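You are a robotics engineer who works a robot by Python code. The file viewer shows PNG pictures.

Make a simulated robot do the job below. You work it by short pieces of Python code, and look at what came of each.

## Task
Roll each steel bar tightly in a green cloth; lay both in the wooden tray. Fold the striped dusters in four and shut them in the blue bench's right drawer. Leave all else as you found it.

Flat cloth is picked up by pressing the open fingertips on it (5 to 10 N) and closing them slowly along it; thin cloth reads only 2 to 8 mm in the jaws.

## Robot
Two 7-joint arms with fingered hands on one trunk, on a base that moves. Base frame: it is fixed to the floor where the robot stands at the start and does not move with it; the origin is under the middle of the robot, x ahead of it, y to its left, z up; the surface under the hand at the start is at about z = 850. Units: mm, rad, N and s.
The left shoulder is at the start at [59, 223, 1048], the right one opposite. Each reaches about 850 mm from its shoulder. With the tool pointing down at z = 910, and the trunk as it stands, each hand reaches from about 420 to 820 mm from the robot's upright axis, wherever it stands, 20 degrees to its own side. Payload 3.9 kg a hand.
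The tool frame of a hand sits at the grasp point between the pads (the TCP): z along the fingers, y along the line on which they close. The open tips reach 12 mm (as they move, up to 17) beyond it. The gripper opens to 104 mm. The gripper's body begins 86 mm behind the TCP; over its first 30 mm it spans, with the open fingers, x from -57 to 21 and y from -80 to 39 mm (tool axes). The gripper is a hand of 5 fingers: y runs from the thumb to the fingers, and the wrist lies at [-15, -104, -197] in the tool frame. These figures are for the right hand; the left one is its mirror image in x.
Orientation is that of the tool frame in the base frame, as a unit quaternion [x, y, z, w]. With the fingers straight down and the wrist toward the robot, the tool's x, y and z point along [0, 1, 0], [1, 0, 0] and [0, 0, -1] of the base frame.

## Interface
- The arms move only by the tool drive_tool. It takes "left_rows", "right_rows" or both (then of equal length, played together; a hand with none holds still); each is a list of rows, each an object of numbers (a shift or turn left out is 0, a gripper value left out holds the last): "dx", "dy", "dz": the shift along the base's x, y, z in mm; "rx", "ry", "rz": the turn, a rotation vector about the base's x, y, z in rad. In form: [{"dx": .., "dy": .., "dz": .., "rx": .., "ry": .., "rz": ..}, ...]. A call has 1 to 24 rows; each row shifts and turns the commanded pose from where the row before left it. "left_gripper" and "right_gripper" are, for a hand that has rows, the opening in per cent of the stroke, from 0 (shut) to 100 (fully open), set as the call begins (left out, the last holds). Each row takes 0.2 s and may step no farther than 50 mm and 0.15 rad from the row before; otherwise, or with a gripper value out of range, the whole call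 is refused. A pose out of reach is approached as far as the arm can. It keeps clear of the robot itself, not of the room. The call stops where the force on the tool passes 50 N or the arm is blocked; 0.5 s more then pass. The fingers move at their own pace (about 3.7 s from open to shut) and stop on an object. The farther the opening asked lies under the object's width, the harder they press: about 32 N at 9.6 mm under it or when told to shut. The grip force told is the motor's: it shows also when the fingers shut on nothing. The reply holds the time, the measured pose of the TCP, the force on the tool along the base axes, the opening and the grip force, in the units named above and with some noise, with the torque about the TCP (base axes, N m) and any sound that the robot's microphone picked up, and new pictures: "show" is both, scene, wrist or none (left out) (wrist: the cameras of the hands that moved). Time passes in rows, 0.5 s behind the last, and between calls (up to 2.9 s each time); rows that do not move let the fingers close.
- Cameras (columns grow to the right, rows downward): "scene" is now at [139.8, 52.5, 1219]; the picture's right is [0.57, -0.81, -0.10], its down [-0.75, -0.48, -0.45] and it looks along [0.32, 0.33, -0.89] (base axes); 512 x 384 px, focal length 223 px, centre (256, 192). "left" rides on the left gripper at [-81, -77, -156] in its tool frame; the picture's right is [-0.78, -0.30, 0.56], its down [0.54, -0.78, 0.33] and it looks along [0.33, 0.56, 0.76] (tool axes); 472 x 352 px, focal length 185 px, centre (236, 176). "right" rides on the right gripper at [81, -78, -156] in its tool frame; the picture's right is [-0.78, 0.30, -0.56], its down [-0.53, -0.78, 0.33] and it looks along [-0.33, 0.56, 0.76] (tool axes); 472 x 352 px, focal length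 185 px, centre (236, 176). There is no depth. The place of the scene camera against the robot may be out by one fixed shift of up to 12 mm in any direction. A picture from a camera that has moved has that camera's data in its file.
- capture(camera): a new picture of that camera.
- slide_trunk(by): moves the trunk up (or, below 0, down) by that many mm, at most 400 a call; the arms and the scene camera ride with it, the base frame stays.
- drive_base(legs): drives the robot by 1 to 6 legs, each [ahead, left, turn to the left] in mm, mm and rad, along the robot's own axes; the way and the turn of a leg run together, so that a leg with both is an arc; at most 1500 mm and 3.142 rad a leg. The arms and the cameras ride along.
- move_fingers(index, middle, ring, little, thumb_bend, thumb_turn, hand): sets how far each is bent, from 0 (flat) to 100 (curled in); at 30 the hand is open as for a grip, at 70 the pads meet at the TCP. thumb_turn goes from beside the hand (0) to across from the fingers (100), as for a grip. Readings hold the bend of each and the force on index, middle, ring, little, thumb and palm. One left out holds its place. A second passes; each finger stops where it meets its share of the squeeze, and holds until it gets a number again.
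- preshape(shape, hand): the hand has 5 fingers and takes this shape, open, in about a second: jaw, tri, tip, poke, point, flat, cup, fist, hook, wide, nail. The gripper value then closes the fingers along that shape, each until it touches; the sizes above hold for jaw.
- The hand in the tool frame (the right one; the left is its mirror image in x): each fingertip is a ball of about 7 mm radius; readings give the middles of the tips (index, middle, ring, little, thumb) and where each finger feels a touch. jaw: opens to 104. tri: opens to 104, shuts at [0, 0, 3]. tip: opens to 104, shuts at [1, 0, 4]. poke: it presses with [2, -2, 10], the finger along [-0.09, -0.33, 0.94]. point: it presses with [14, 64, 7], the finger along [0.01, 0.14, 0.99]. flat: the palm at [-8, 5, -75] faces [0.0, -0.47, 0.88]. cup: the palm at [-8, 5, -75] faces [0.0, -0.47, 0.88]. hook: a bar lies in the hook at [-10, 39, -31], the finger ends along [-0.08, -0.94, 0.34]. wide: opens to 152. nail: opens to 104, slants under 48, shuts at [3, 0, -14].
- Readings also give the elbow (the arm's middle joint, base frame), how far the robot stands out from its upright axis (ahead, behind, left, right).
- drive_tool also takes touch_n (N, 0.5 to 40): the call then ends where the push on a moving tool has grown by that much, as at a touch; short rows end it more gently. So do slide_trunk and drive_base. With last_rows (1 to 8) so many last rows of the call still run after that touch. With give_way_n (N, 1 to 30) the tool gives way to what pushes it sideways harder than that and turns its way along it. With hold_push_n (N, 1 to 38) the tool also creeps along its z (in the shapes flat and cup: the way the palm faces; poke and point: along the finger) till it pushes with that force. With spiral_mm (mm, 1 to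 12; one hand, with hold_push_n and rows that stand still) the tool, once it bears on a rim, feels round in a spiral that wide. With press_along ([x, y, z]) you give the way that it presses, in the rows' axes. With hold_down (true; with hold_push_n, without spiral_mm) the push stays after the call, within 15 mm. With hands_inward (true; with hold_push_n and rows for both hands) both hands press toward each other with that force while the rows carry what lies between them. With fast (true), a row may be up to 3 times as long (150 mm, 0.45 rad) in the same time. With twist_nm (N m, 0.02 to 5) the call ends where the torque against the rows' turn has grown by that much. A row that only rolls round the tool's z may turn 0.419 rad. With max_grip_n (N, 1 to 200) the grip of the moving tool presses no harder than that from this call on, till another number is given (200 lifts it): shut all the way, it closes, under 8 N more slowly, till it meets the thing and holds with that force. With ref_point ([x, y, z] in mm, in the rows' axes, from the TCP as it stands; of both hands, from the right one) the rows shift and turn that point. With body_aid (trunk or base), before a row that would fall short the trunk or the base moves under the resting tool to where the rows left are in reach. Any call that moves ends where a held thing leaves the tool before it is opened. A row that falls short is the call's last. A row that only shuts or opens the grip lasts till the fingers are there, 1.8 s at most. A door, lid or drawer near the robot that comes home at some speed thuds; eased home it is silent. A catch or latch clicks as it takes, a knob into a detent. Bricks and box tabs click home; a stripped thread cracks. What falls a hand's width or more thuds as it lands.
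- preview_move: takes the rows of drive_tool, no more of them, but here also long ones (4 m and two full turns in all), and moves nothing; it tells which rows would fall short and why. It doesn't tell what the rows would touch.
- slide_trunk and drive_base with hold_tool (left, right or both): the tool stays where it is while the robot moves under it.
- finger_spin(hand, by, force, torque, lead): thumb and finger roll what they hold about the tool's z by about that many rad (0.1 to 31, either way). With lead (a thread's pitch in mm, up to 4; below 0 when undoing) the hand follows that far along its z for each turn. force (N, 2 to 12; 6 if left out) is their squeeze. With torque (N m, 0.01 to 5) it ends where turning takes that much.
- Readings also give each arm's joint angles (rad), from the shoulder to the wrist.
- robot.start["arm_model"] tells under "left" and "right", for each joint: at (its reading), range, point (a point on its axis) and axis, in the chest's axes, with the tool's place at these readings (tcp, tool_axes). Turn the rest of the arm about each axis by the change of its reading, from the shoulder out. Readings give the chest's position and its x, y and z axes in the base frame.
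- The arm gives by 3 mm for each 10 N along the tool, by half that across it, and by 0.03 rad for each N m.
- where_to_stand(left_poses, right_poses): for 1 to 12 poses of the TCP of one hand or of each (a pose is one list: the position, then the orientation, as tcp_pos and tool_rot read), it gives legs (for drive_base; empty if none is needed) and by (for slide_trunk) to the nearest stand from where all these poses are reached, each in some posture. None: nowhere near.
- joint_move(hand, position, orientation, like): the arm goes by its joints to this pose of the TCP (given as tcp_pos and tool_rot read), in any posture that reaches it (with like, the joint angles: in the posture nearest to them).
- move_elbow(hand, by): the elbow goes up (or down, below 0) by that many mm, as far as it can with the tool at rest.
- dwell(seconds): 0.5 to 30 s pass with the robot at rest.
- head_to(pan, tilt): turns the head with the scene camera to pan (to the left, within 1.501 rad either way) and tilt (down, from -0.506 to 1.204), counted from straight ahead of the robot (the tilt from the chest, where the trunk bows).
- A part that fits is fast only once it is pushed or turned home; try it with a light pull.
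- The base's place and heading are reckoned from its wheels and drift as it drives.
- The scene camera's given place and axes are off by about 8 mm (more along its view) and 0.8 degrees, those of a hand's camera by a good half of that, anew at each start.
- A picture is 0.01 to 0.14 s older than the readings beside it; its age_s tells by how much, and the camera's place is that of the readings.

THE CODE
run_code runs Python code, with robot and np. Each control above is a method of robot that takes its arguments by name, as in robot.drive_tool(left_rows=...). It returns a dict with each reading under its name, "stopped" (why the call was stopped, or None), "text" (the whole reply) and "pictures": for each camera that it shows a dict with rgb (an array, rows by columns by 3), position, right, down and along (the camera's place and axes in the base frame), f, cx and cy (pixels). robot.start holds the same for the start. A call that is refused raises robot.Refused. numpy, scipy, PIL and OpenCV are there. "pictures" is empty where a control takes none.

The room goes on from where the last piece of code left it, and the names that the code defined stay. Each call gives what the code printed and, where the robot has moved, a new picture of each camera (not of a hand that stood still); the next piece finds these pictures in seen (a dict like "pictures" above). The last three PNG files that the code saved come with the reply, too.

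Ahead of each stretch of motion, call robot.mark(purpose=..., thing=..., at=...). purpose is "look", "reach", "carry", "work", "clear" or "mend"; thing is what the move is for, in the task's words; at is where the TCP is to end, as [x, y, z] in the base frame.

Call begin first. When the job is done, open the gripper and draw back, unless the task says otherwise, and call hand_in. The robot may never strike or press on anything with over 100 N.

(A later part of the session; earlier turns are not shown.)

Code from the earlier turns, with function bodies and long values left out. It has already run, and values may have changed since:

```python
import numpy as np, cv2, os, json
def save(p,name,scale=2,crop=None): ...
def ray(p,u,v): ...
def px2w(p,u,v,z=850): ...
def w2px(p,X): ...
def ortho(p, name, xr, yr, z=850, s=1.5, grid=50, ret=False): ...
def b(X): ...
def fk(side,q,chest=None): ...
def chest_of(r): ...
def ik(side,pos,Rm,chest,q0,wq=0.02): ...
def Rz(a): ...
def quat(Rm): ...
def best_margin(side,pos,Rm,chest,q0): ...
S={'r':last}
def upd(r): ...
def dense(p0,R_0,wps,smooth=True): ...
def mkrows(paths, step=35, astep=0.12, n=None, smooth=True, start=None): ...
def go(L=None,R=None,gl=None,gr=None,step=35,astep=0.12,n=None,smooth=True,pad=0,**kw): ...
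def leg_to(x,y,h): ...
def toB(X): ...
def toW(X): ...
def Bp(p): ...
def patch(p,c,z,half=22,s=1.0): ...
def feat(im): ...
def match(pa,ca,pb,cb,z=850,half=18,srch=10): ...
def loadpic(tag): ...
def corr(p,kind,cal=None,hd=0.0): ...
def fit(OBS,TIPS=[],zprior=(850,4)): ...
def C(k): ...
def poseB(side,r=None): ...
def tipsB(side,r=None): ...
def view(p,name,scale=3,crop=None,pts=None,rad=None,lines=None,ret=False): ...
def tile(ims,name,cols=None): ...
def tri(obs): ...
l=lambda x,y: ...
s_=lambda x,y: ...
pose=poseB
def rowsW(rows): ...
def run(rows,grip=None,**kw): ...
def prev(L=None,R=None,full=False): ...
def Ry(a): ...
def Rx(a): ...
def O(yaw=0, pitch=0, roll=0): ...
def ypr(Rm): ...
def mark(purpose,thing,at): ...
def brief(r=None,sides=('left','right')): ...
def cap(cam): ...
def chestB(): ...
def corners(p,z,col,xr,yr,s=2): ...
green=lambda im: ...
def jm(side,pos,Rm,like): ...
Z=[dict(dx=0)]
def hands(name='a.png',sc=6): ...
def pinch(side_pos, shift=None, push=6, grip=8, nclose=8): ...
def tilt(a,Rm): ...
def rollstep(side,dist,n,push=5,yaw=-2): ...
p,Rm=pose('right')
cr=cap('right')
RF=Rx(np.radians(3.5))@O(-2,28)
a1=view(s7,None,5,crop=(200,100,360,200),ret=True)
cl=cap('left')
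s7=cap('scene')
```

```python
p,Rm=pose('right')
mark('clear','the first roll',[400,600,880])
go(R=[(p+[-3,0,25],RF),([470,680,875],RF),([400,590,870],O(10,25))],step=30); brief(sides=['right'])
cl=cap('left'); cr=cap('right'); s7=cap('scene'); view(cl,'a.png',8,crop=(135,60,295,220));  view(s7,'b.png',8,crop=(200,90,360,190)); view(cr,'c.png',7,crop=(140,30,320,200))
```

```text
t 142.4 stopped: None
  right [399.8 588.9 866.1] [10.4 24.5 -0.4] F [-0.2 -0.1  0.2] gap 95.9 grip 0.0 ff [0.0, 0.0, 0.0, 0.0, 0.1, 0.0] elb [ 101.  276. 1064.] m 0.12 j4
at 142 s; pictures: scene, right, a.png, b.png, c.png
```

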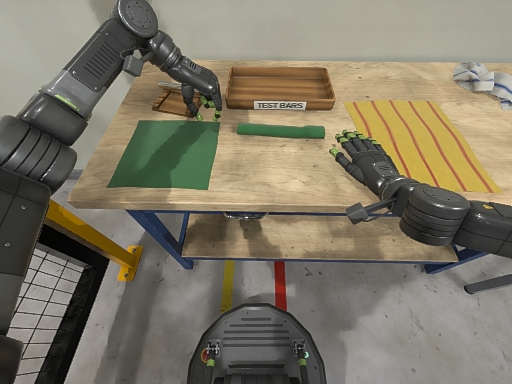

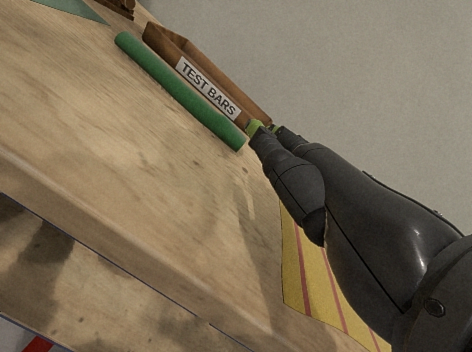

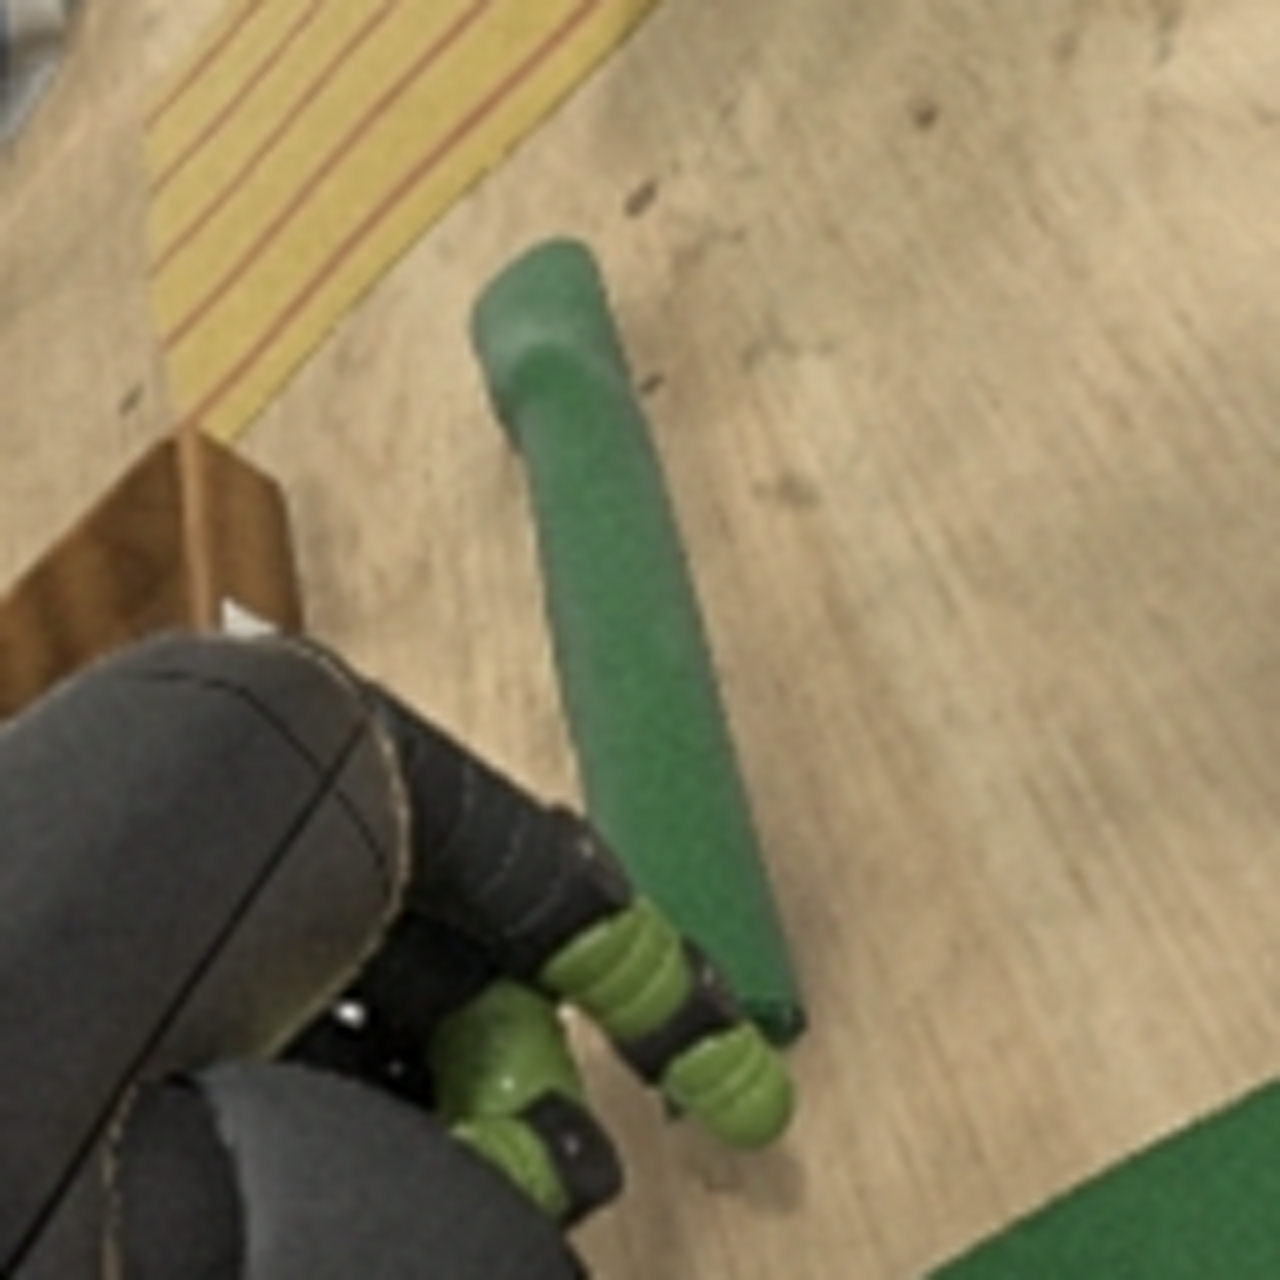

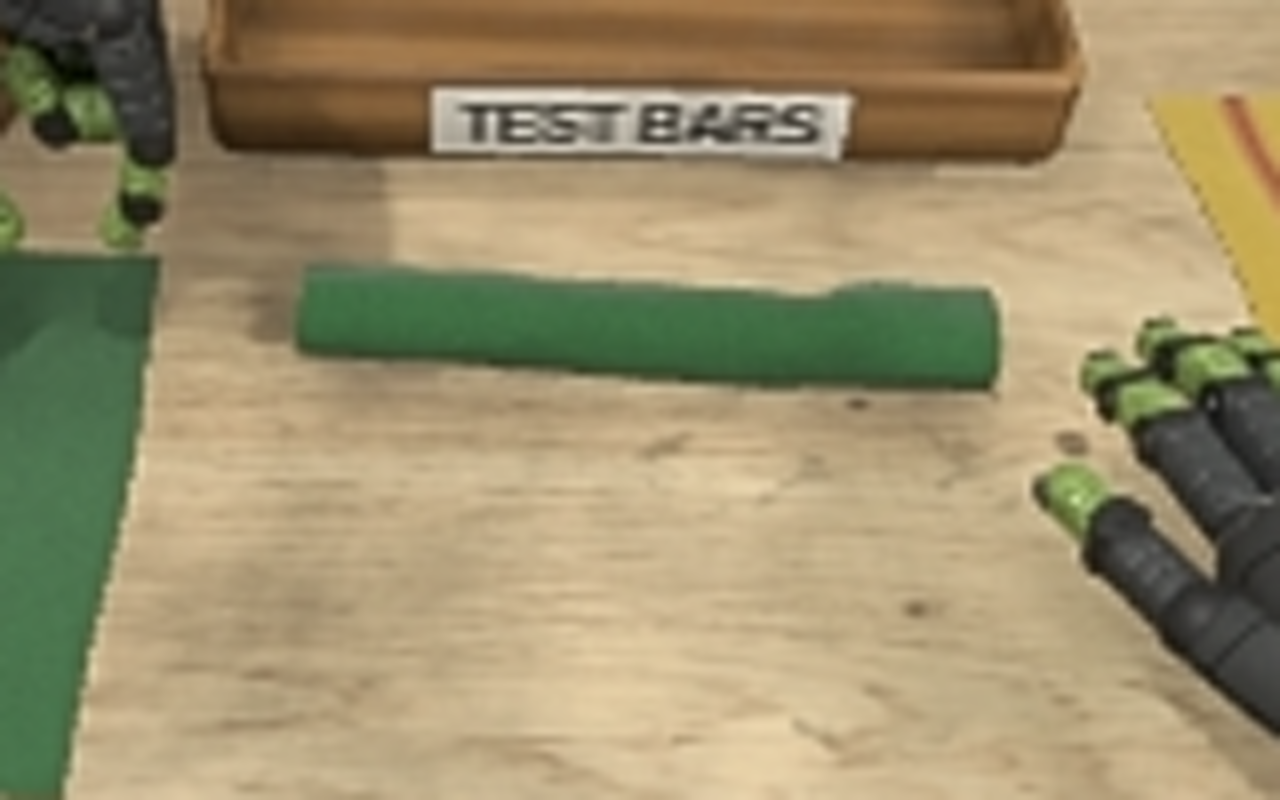

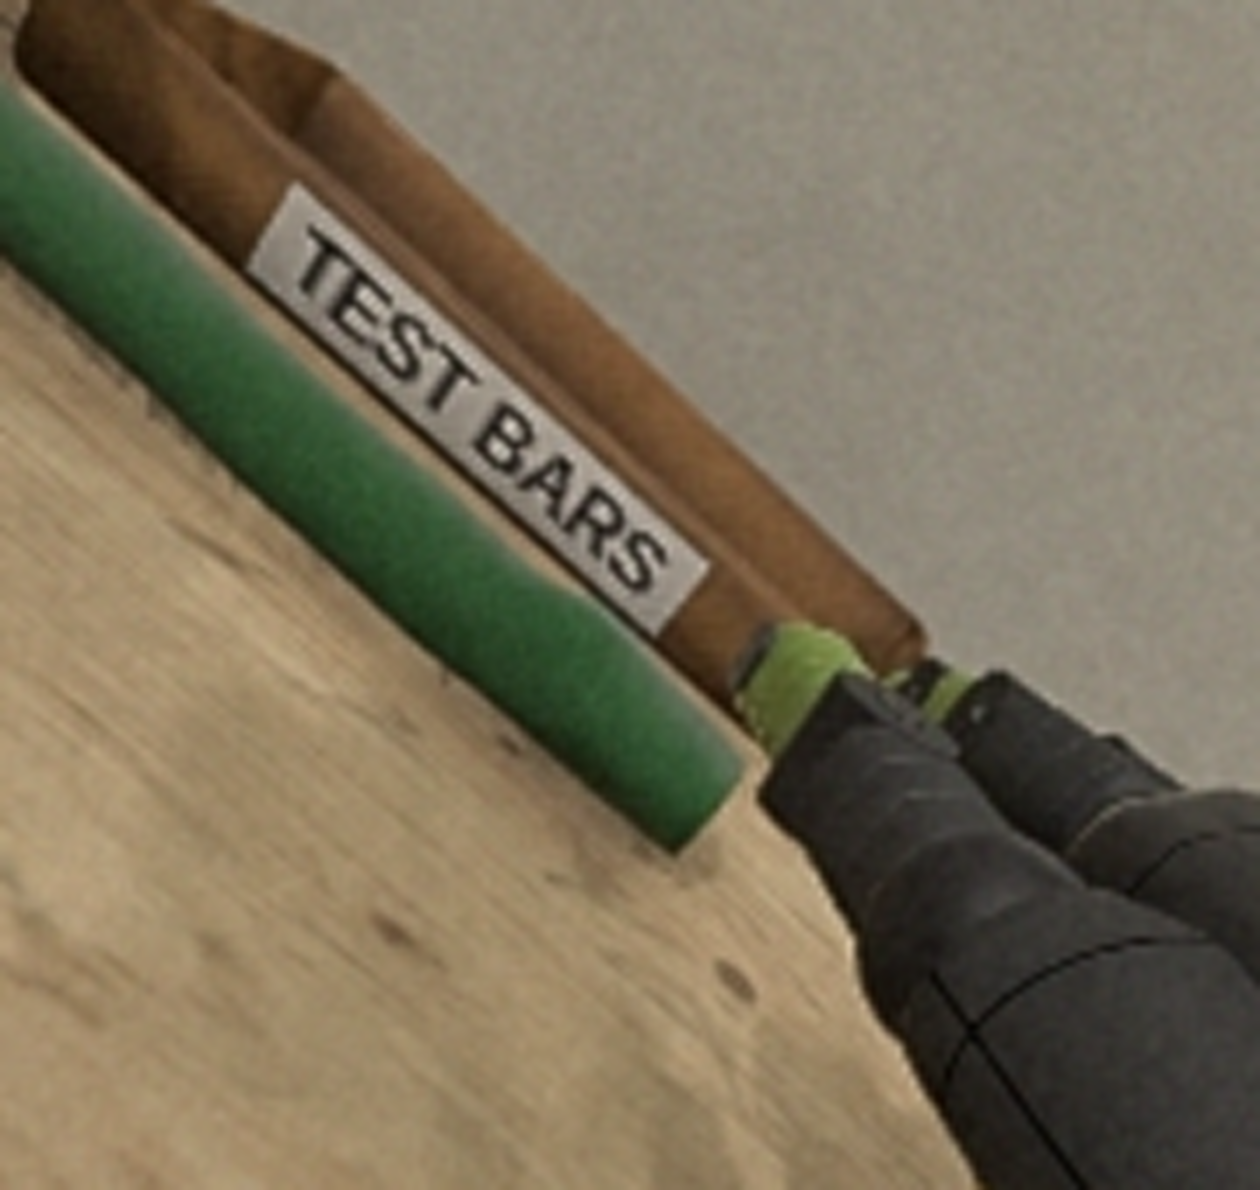

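```python
def section(views,v,col=None,ur=(520,620),zr=(845,900),res=0.5):
    # visual hull of a cross-section at bench v
    uu=np.arange(*ur,res);zz=np.arange(*zr,res);Uu,Zz=np.meshgrid(uu,zz); X=np.stack([Uu,np.full_like(Uu,v),Zz],-1)
    M=(Zz>=850); ms=[]
    for p in views:
        im=p['rgb'].astype(np.float32); sc=np.log((im[...,1]+3)/(im[...,0]+3))
        uv=w2px(p,X).astype(np.float32); m=cv2.remap(sc,uv[...,0]-.5,uv[...,1]-.5,cv2.INTER_LINEAR)>0.03; ms.append(m); M=M&m
    if M.sum()==0: return None
    return Uu[M].min(),Uu[M].max(),Zz[M].max(),round(M.sum()*res*res),Uu[M].mean().round(1)
for v in range(630,870,20): print(v,section([cl,cr,s7],v),section([cr,s7],v))
ortho(s7,'a.png',(480,700),(590,900),z=866,s=4,grid=25)
```

```text
630 (np.float64(538.5), np.float64(590.5), np.float64(884.5), 1235, np.float64(562.8)) (np.float64(520.0), np.float64(608.5), np.float64(899.5), 1886, np.float64(559.4))
650 (np.float64(534.0), np.float64(588.5), np.float64(890.5), 1369, np.float64(560.3)) (np.float64(520.0), np.float64(610.0), np.float64(895.5), 2028, np.float64(559.9))
670 (np.float64(530.0), np.float64(590.5), np.float64(894.0), 1432, np.float64(559.4)) (np.float64(520.0), np.float64(603.5), np.float64(896.5), 2011, np.float64(557.1))
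690 (np.float64(533.0), np.float64(592.5), np.float64(889.5), 1237, np.float64(561.7)) (np.float64(520.0), np.float64(605.0), np.float64(893.5), 1778, np.float64(558.0))
710 (np.float64(534.0), np.float64(595.0), np.float64(890.0), 1292, np.float64(563.2)) (np.float64(520.0), np.float64(607.0), np.float64(894.0), 1872, np.float64(558.9))
730 (np.float64(534.5), np.float64(597.5), np.float64(889.0), 1286, np.float64(564.9)) (np.float64(520.0), np.float64(608.0), np.float64(893.5), 1783, np.float64(560.5))
750 (np.float64(536.5), np.float64(598.5), np.float64(888.5), 1269, np.float64(566.8)) (np.float64(520.0), np.float64(609.0), np.float64(893.5), 1767, np.float64(561.5))
770 (np.float64(537.5), np.float64(600.0), np.float64(889.0), 1242, np.float64(568.3)) (np.float64(520.0), np.float64(610.5), np.float64(895.0), 1735, np.float64(563.2))
790 (np.float64(539.0), np.float64(600.0), np.float64(889.5), 1258, np.float64(569.8)) (np.float64(520.0), np.float64(614.0), np.float64(895.0), 1812, np.float64(565.2))
810 (np.float64(541.0), np.float64(615.0), np.float64(889.0), 1278, np.float64(572.9)) (np.float64(520.0), np.float64(615.0), np.float64(895.5), 1776, np.float64(566.7))
830 (np.float64(543.5), np.float64(612.0), np.float64(888.0), 1370, np.float64(576.3)) (np.float64(520.0), np.float64(617.0), np.float64(892.5), 1782, np.float64(568.5))
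850 (np.float64(547.5), np.float64(602.5), np.float64(883.5), 993, np.float64(573.5)) (np.float64(538.5), np.float64(617.5), np.float64(883.5), 1496, np.float64(575.1))
at 142 s; pictures: a.png
```

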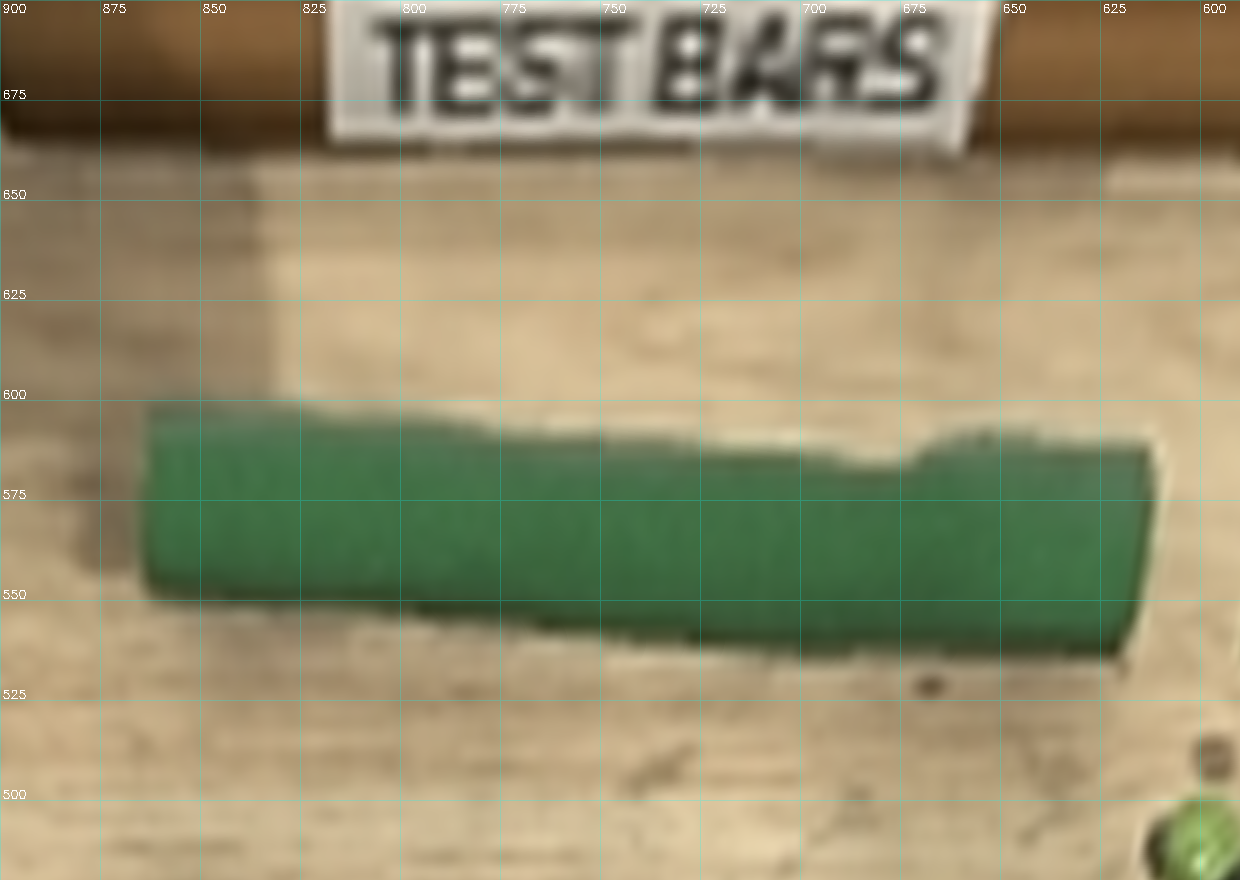

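```python
RF=Rx(np.radians(1))@O(-4,28)
mark('work','rolling the first bar in its green cloth',[538,750,815])
go(R=[([460,700,860],O(0,27)),([494,755,838],RF),([494,755,819],RF)],step=28)
run({'right':Z*4},hold_push_n=5); brief(sides=['right'])
rollstep('right',42,8,push=5,yaw=-4)
p,Rm=pose('right')
mark('clear','the first roll',[420,560,900])
go(R=[(p+[-1,0,25],RF),([480,670,880],RF),([420,560,900],O(15,20))],step=32); brief(sides=['right'])
upd(robot.preshape(shape='jaw',hand='left'))
cl=cap('left'); cr=cap('right'); s7=cap('scene'); view(cl,'a.png',8,crop=(135,60,295,220)); ortho(s7,'b.png',(480,700),(590,900),z=865,s=4,grid=25)
```

```text
t 146.7 stopped: None
  right [494.4 755.8 812.7] [-4.7 28.5  0.9] F [-0.2 -0.2  3.5] gap 0.0 grip 0.0 ff [0.0, 0.0, 0.0, 0.0, 0.0, 0.1] elb [257. 456. 979.] m 0.52 j6
t 148.9 stopped: None
  right [536.2 752.3 811.9] [-4.7 28.6  0.7] F [-0.4 -0.5  3.8] gap 95.9 grip 0.1 ff [0.0, 0.0, 0.0, 0.2, 0.0, 0.0] elb [261. 464. 983.] m 0.63 j6
[[609.4, 757.7, 878.4], [618.8, 735.3, 880.4], [605.5, 714.1, 879.3], [566.8, 790.1, 881.5]] None
t 152.0 stopped: None
  right [419.8 560.3 897.3] [14.9 19.6  0.5] F [-0.5  0.1  0.2] gap 0.0 grip 0.0 ff [0.0, 0.1, 0.0, 0.0, 0.0, 0.1] elb [  78.  265. 1085.] m 0.22 j4
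at 154 s; pictures: scene, right, left, a.png, b.png
```

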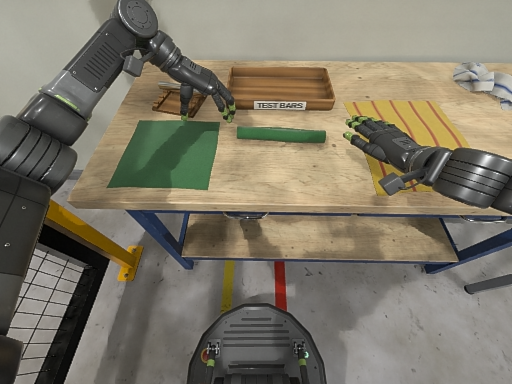

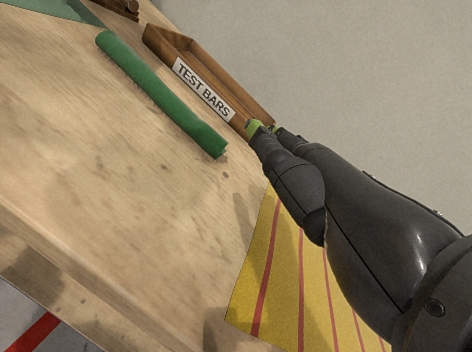

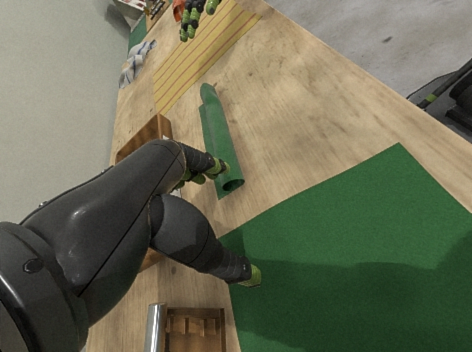

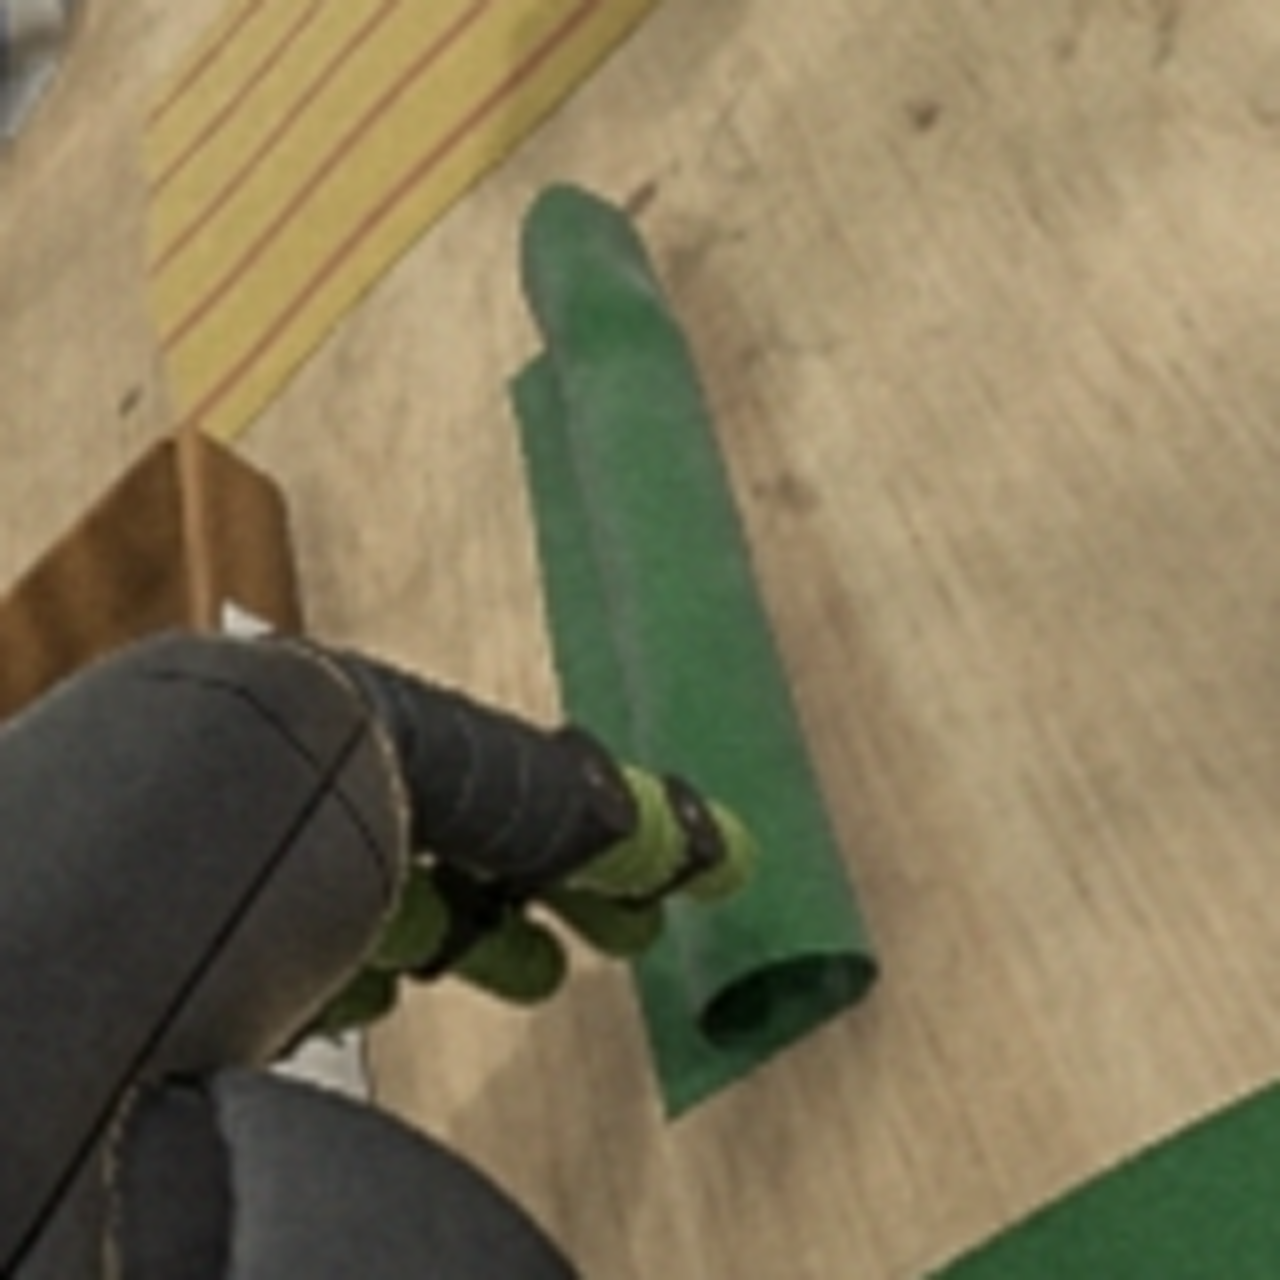

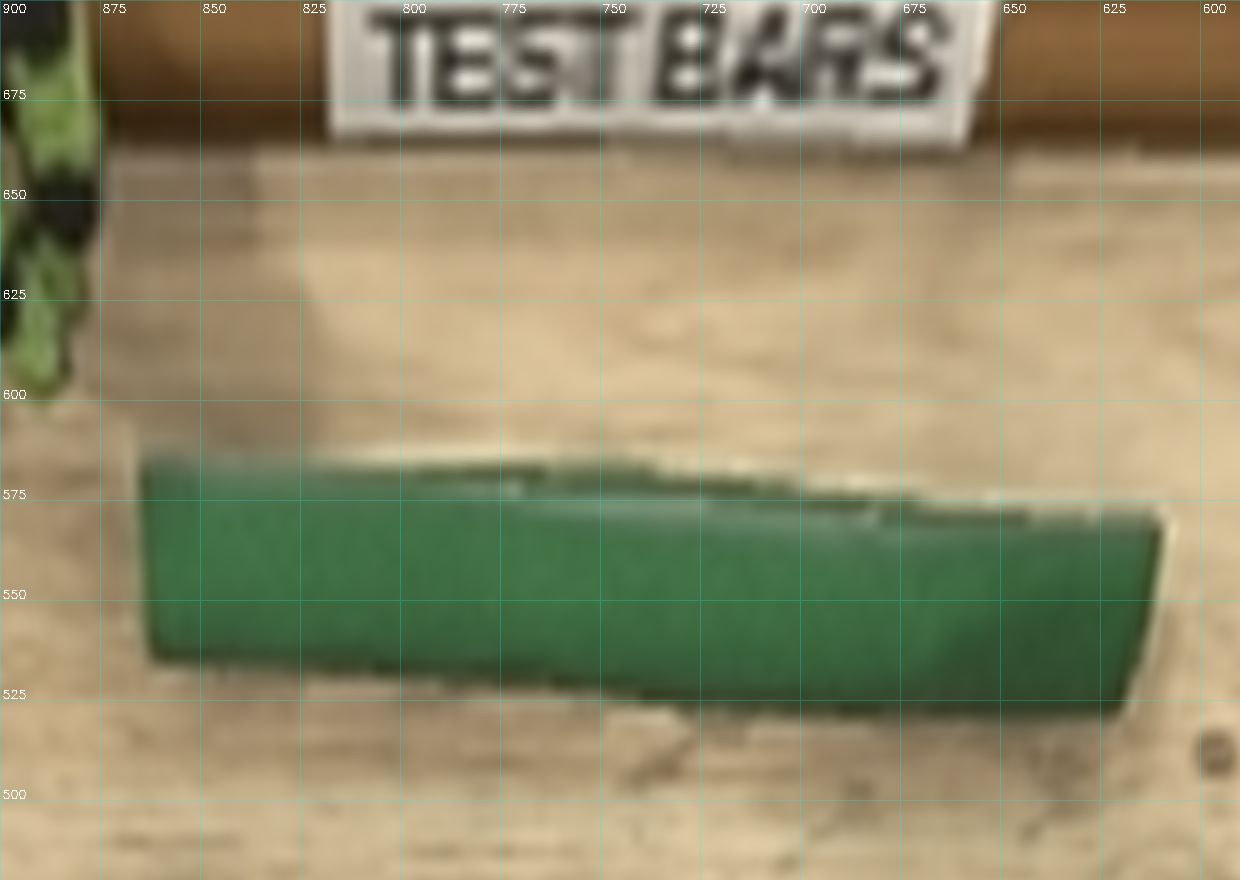

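```python
mark('mend','rolling the first bar in its green cloth',[581,747,815])
RF=Rx(np.radians(2))@O(-4,28)
go(R=[([450,700,862],O(0,27)),([474,757,838],RF),([474,757,819],RF)],step=28)
run({'right':Z*4},hold_push_n=6); brief(sides=['right'])
rollstep('right',106,16,push=6,yaw=-4)
s7=cap('scene'); a1=view(s7,None,5,crop=(200,90,360,190),ret=True)
run({'right':[dict(dz=2)]*5+[dict(dz=5)]*3+Z*3}); brief(sides=['right'])
cl=cap('left'); s7=cap('scene'); view(cl,'a.png',8,crop=(135,60,295,220)); tile([a1,view(s7,None,5,crop=(200,90,360,190),ret=True)],'b.png'); ortho(s7,'c.png',(480,700),(590,900),z=865,s=4,grid=25)
```

```text
t 159.6 stopped: None
  right [474.  757.9 813.9] [-4.9 28.2  2. ] F [-0.4 -0.2  3.5] gap 95.9 grip 0.0 ff [0.1, 0.1, 0.0, 0.0, 0.1, 0.0] elb [249. 453. 969.] m 0.47 j6
t 163.7 stopped: None
  right [580.9 751.5 813. ] [-4.9 28.2  2.1] F [0.4 0.  7.3] gap 0.0 grip 0.0 ff [0.0, 0.1, 0.0, 0.0, 0.0, 0.0] elb [263. 474. 979.] m 0.78 j6
[[654.5, 756.6, 880.1], [663.5, 732.2, 880.4], [652.8, 711.4, 878.6], [611.6, 788.0, 883.3]] None
t 167.1 stopped: None
  right [580.1 750.8 833.7] [-5.  27.8  2.1] F [-0.3 -0.   0. ] gap 0.0 grip 0.0 ff [0.0, 0.0, 0.0, 0.0, 0.0, 0.1] elb [266. 471. 986.] m 0.75 j6
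at 168 s; pictures: scene, right, a.png, b.png, c.png
```

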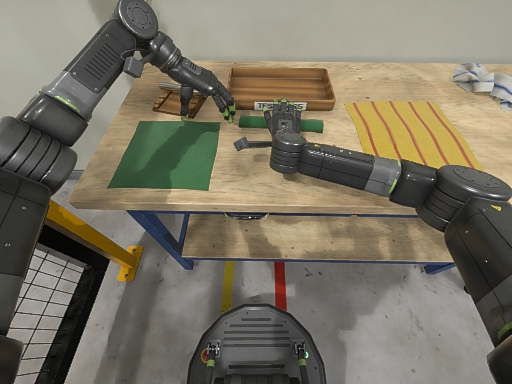

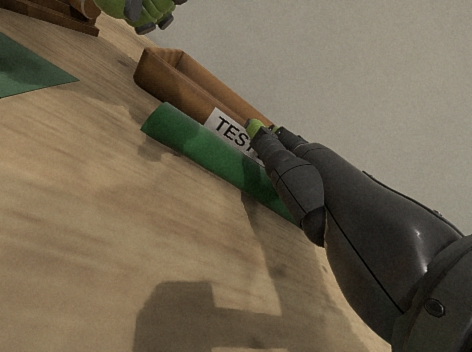

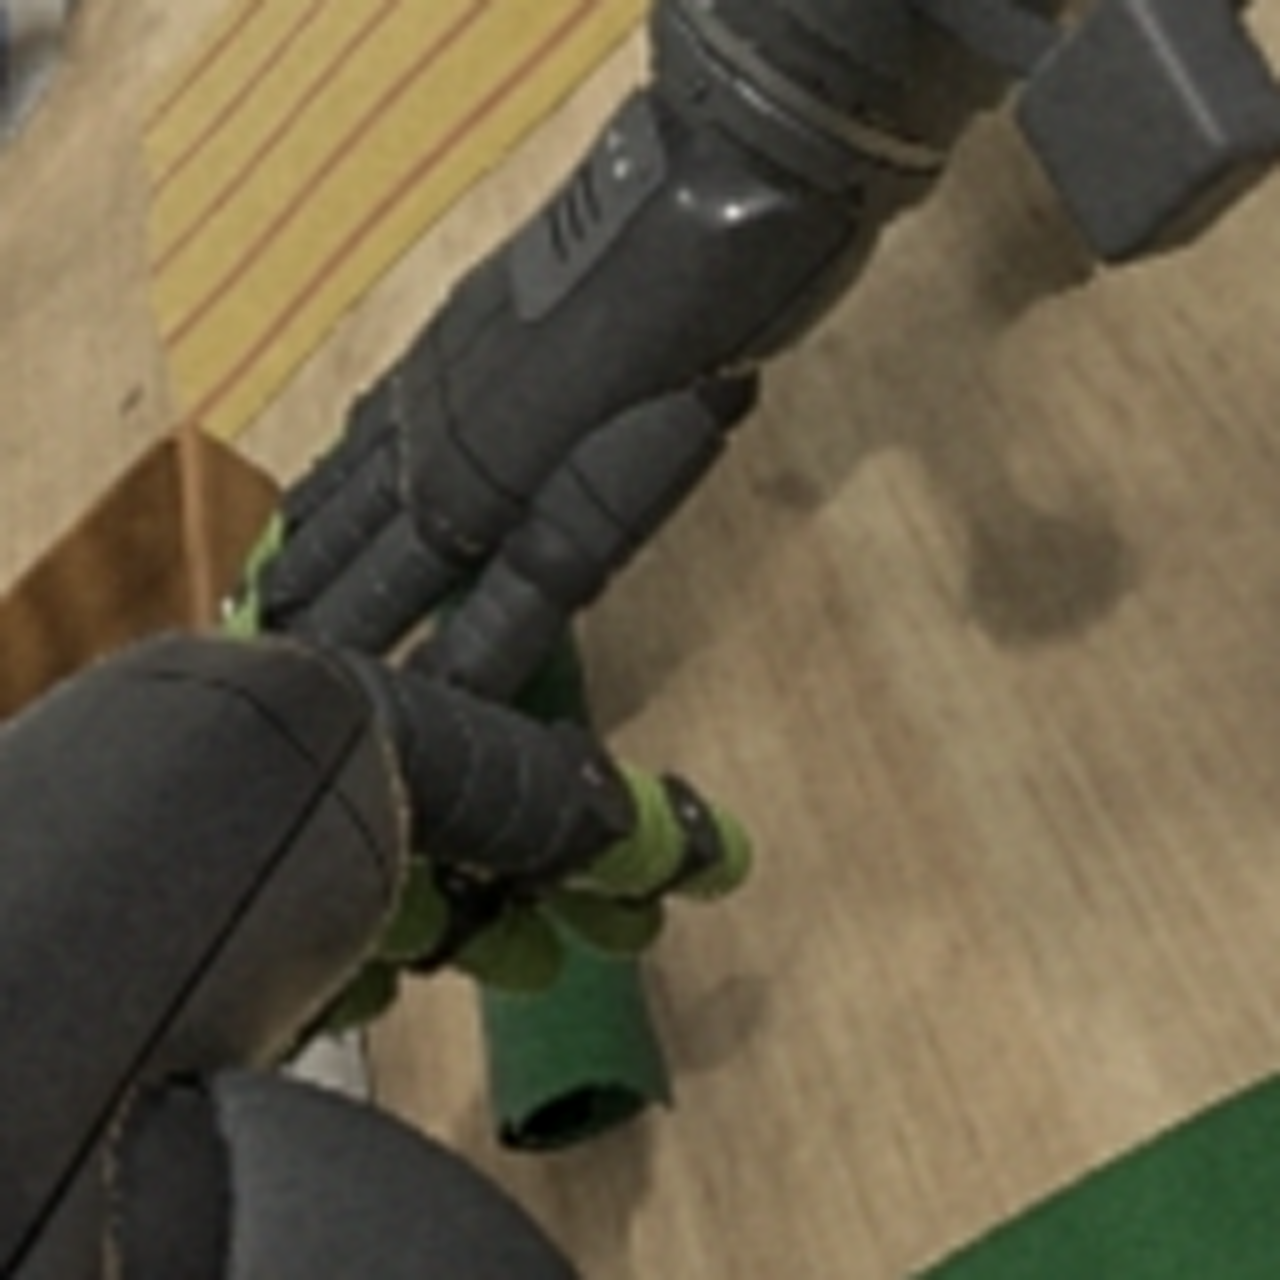

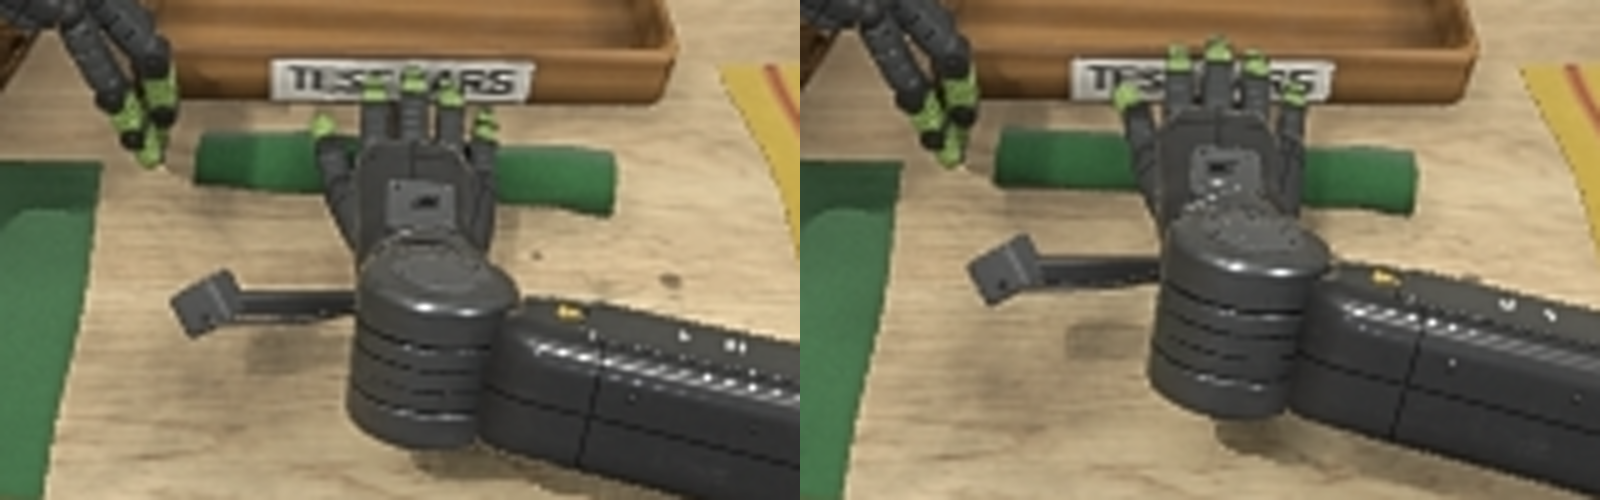

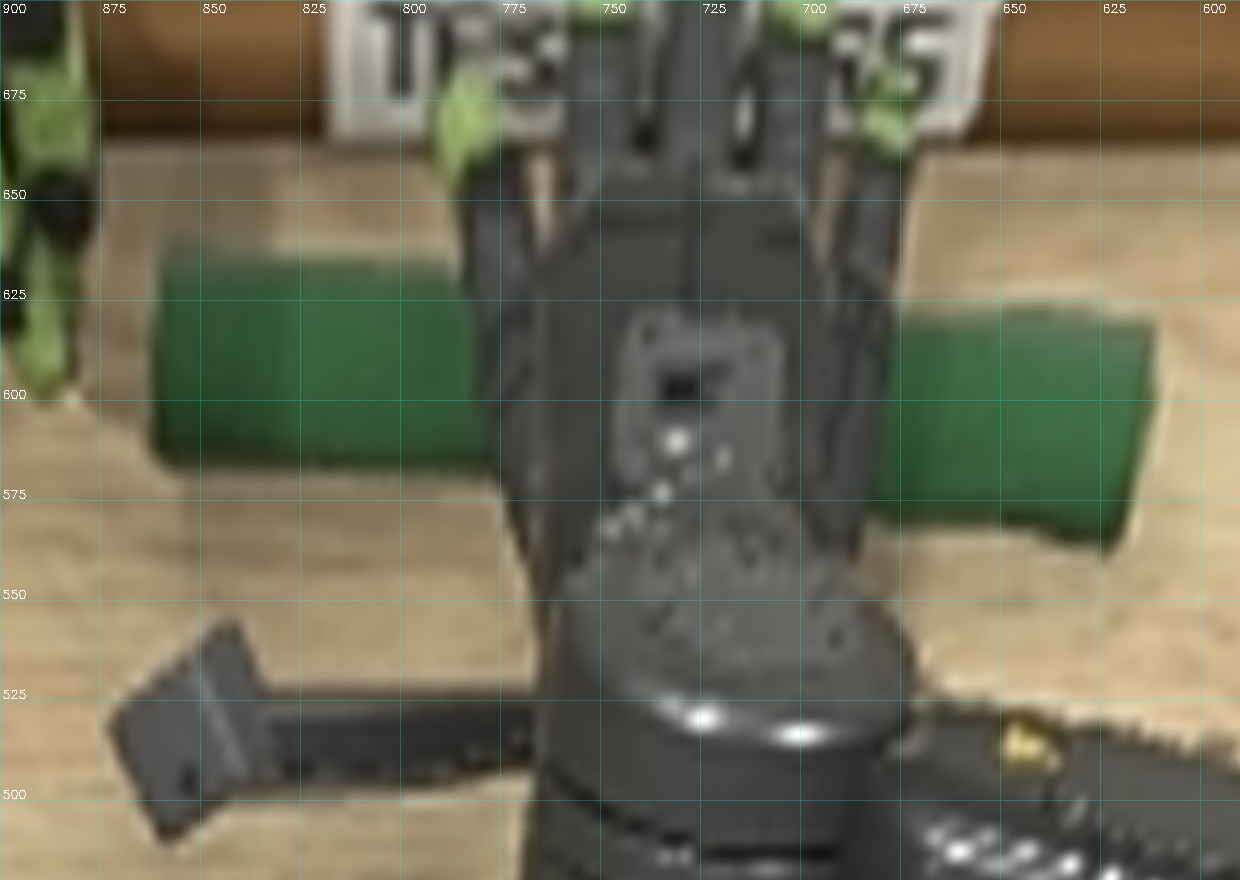

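```python
mark('reach','the first roll',[600,741,868])
Rg=O(-5,12)
prev(R=[([590,745,925],Rg),([600,741,868],Rg),([600,741,930],Rg),([750,742,930],O(0,20)),([752,742,875],O(0,20))])
prev(R=[([590,745,925],Rg),([600,741,868],Rg),([600,741,930],Rg),([750,742,930],O(0,15)),([752,742,875],O(0,15))])
go(R=[([585,745,930],Rg)],step=28)
upd(robot.preshape(shape='jaw',hand='right'))
brief(sides=['right'])
cl=cap('left'); cr=cap('right'); view(cr,'a.png',3); ortho(cr,'c.png',(480,900),(540,920),z=865,s=3,grid=25)
# tray rim corner from two views
view(cl,'b.png',3)
```

```text
PREV: every row is in reach
PREV: right hand would fall short: row 4, 5 (row 4: the arm is stretched; short by 4.0 mm and 0.0 rad; the last pose is in reach with the trunk moved by -150.0 mm; with body_aid the robot looks for a place from which the rows are in reach)
t 172.6 stopped: None
  right [585.  745.6 929.6] [-4.8 11.8  0.3] F [-0.4 -0.   0.1] gap 96.2 grip 0.0 ff [0.0, 0.0, 0.0, 0.1, 0.0, 0.0] elb [ 290.  481. 1058.] m 0.60 j6
at 174 s; pictures: scene, right, a.png, c.png, b.png
```

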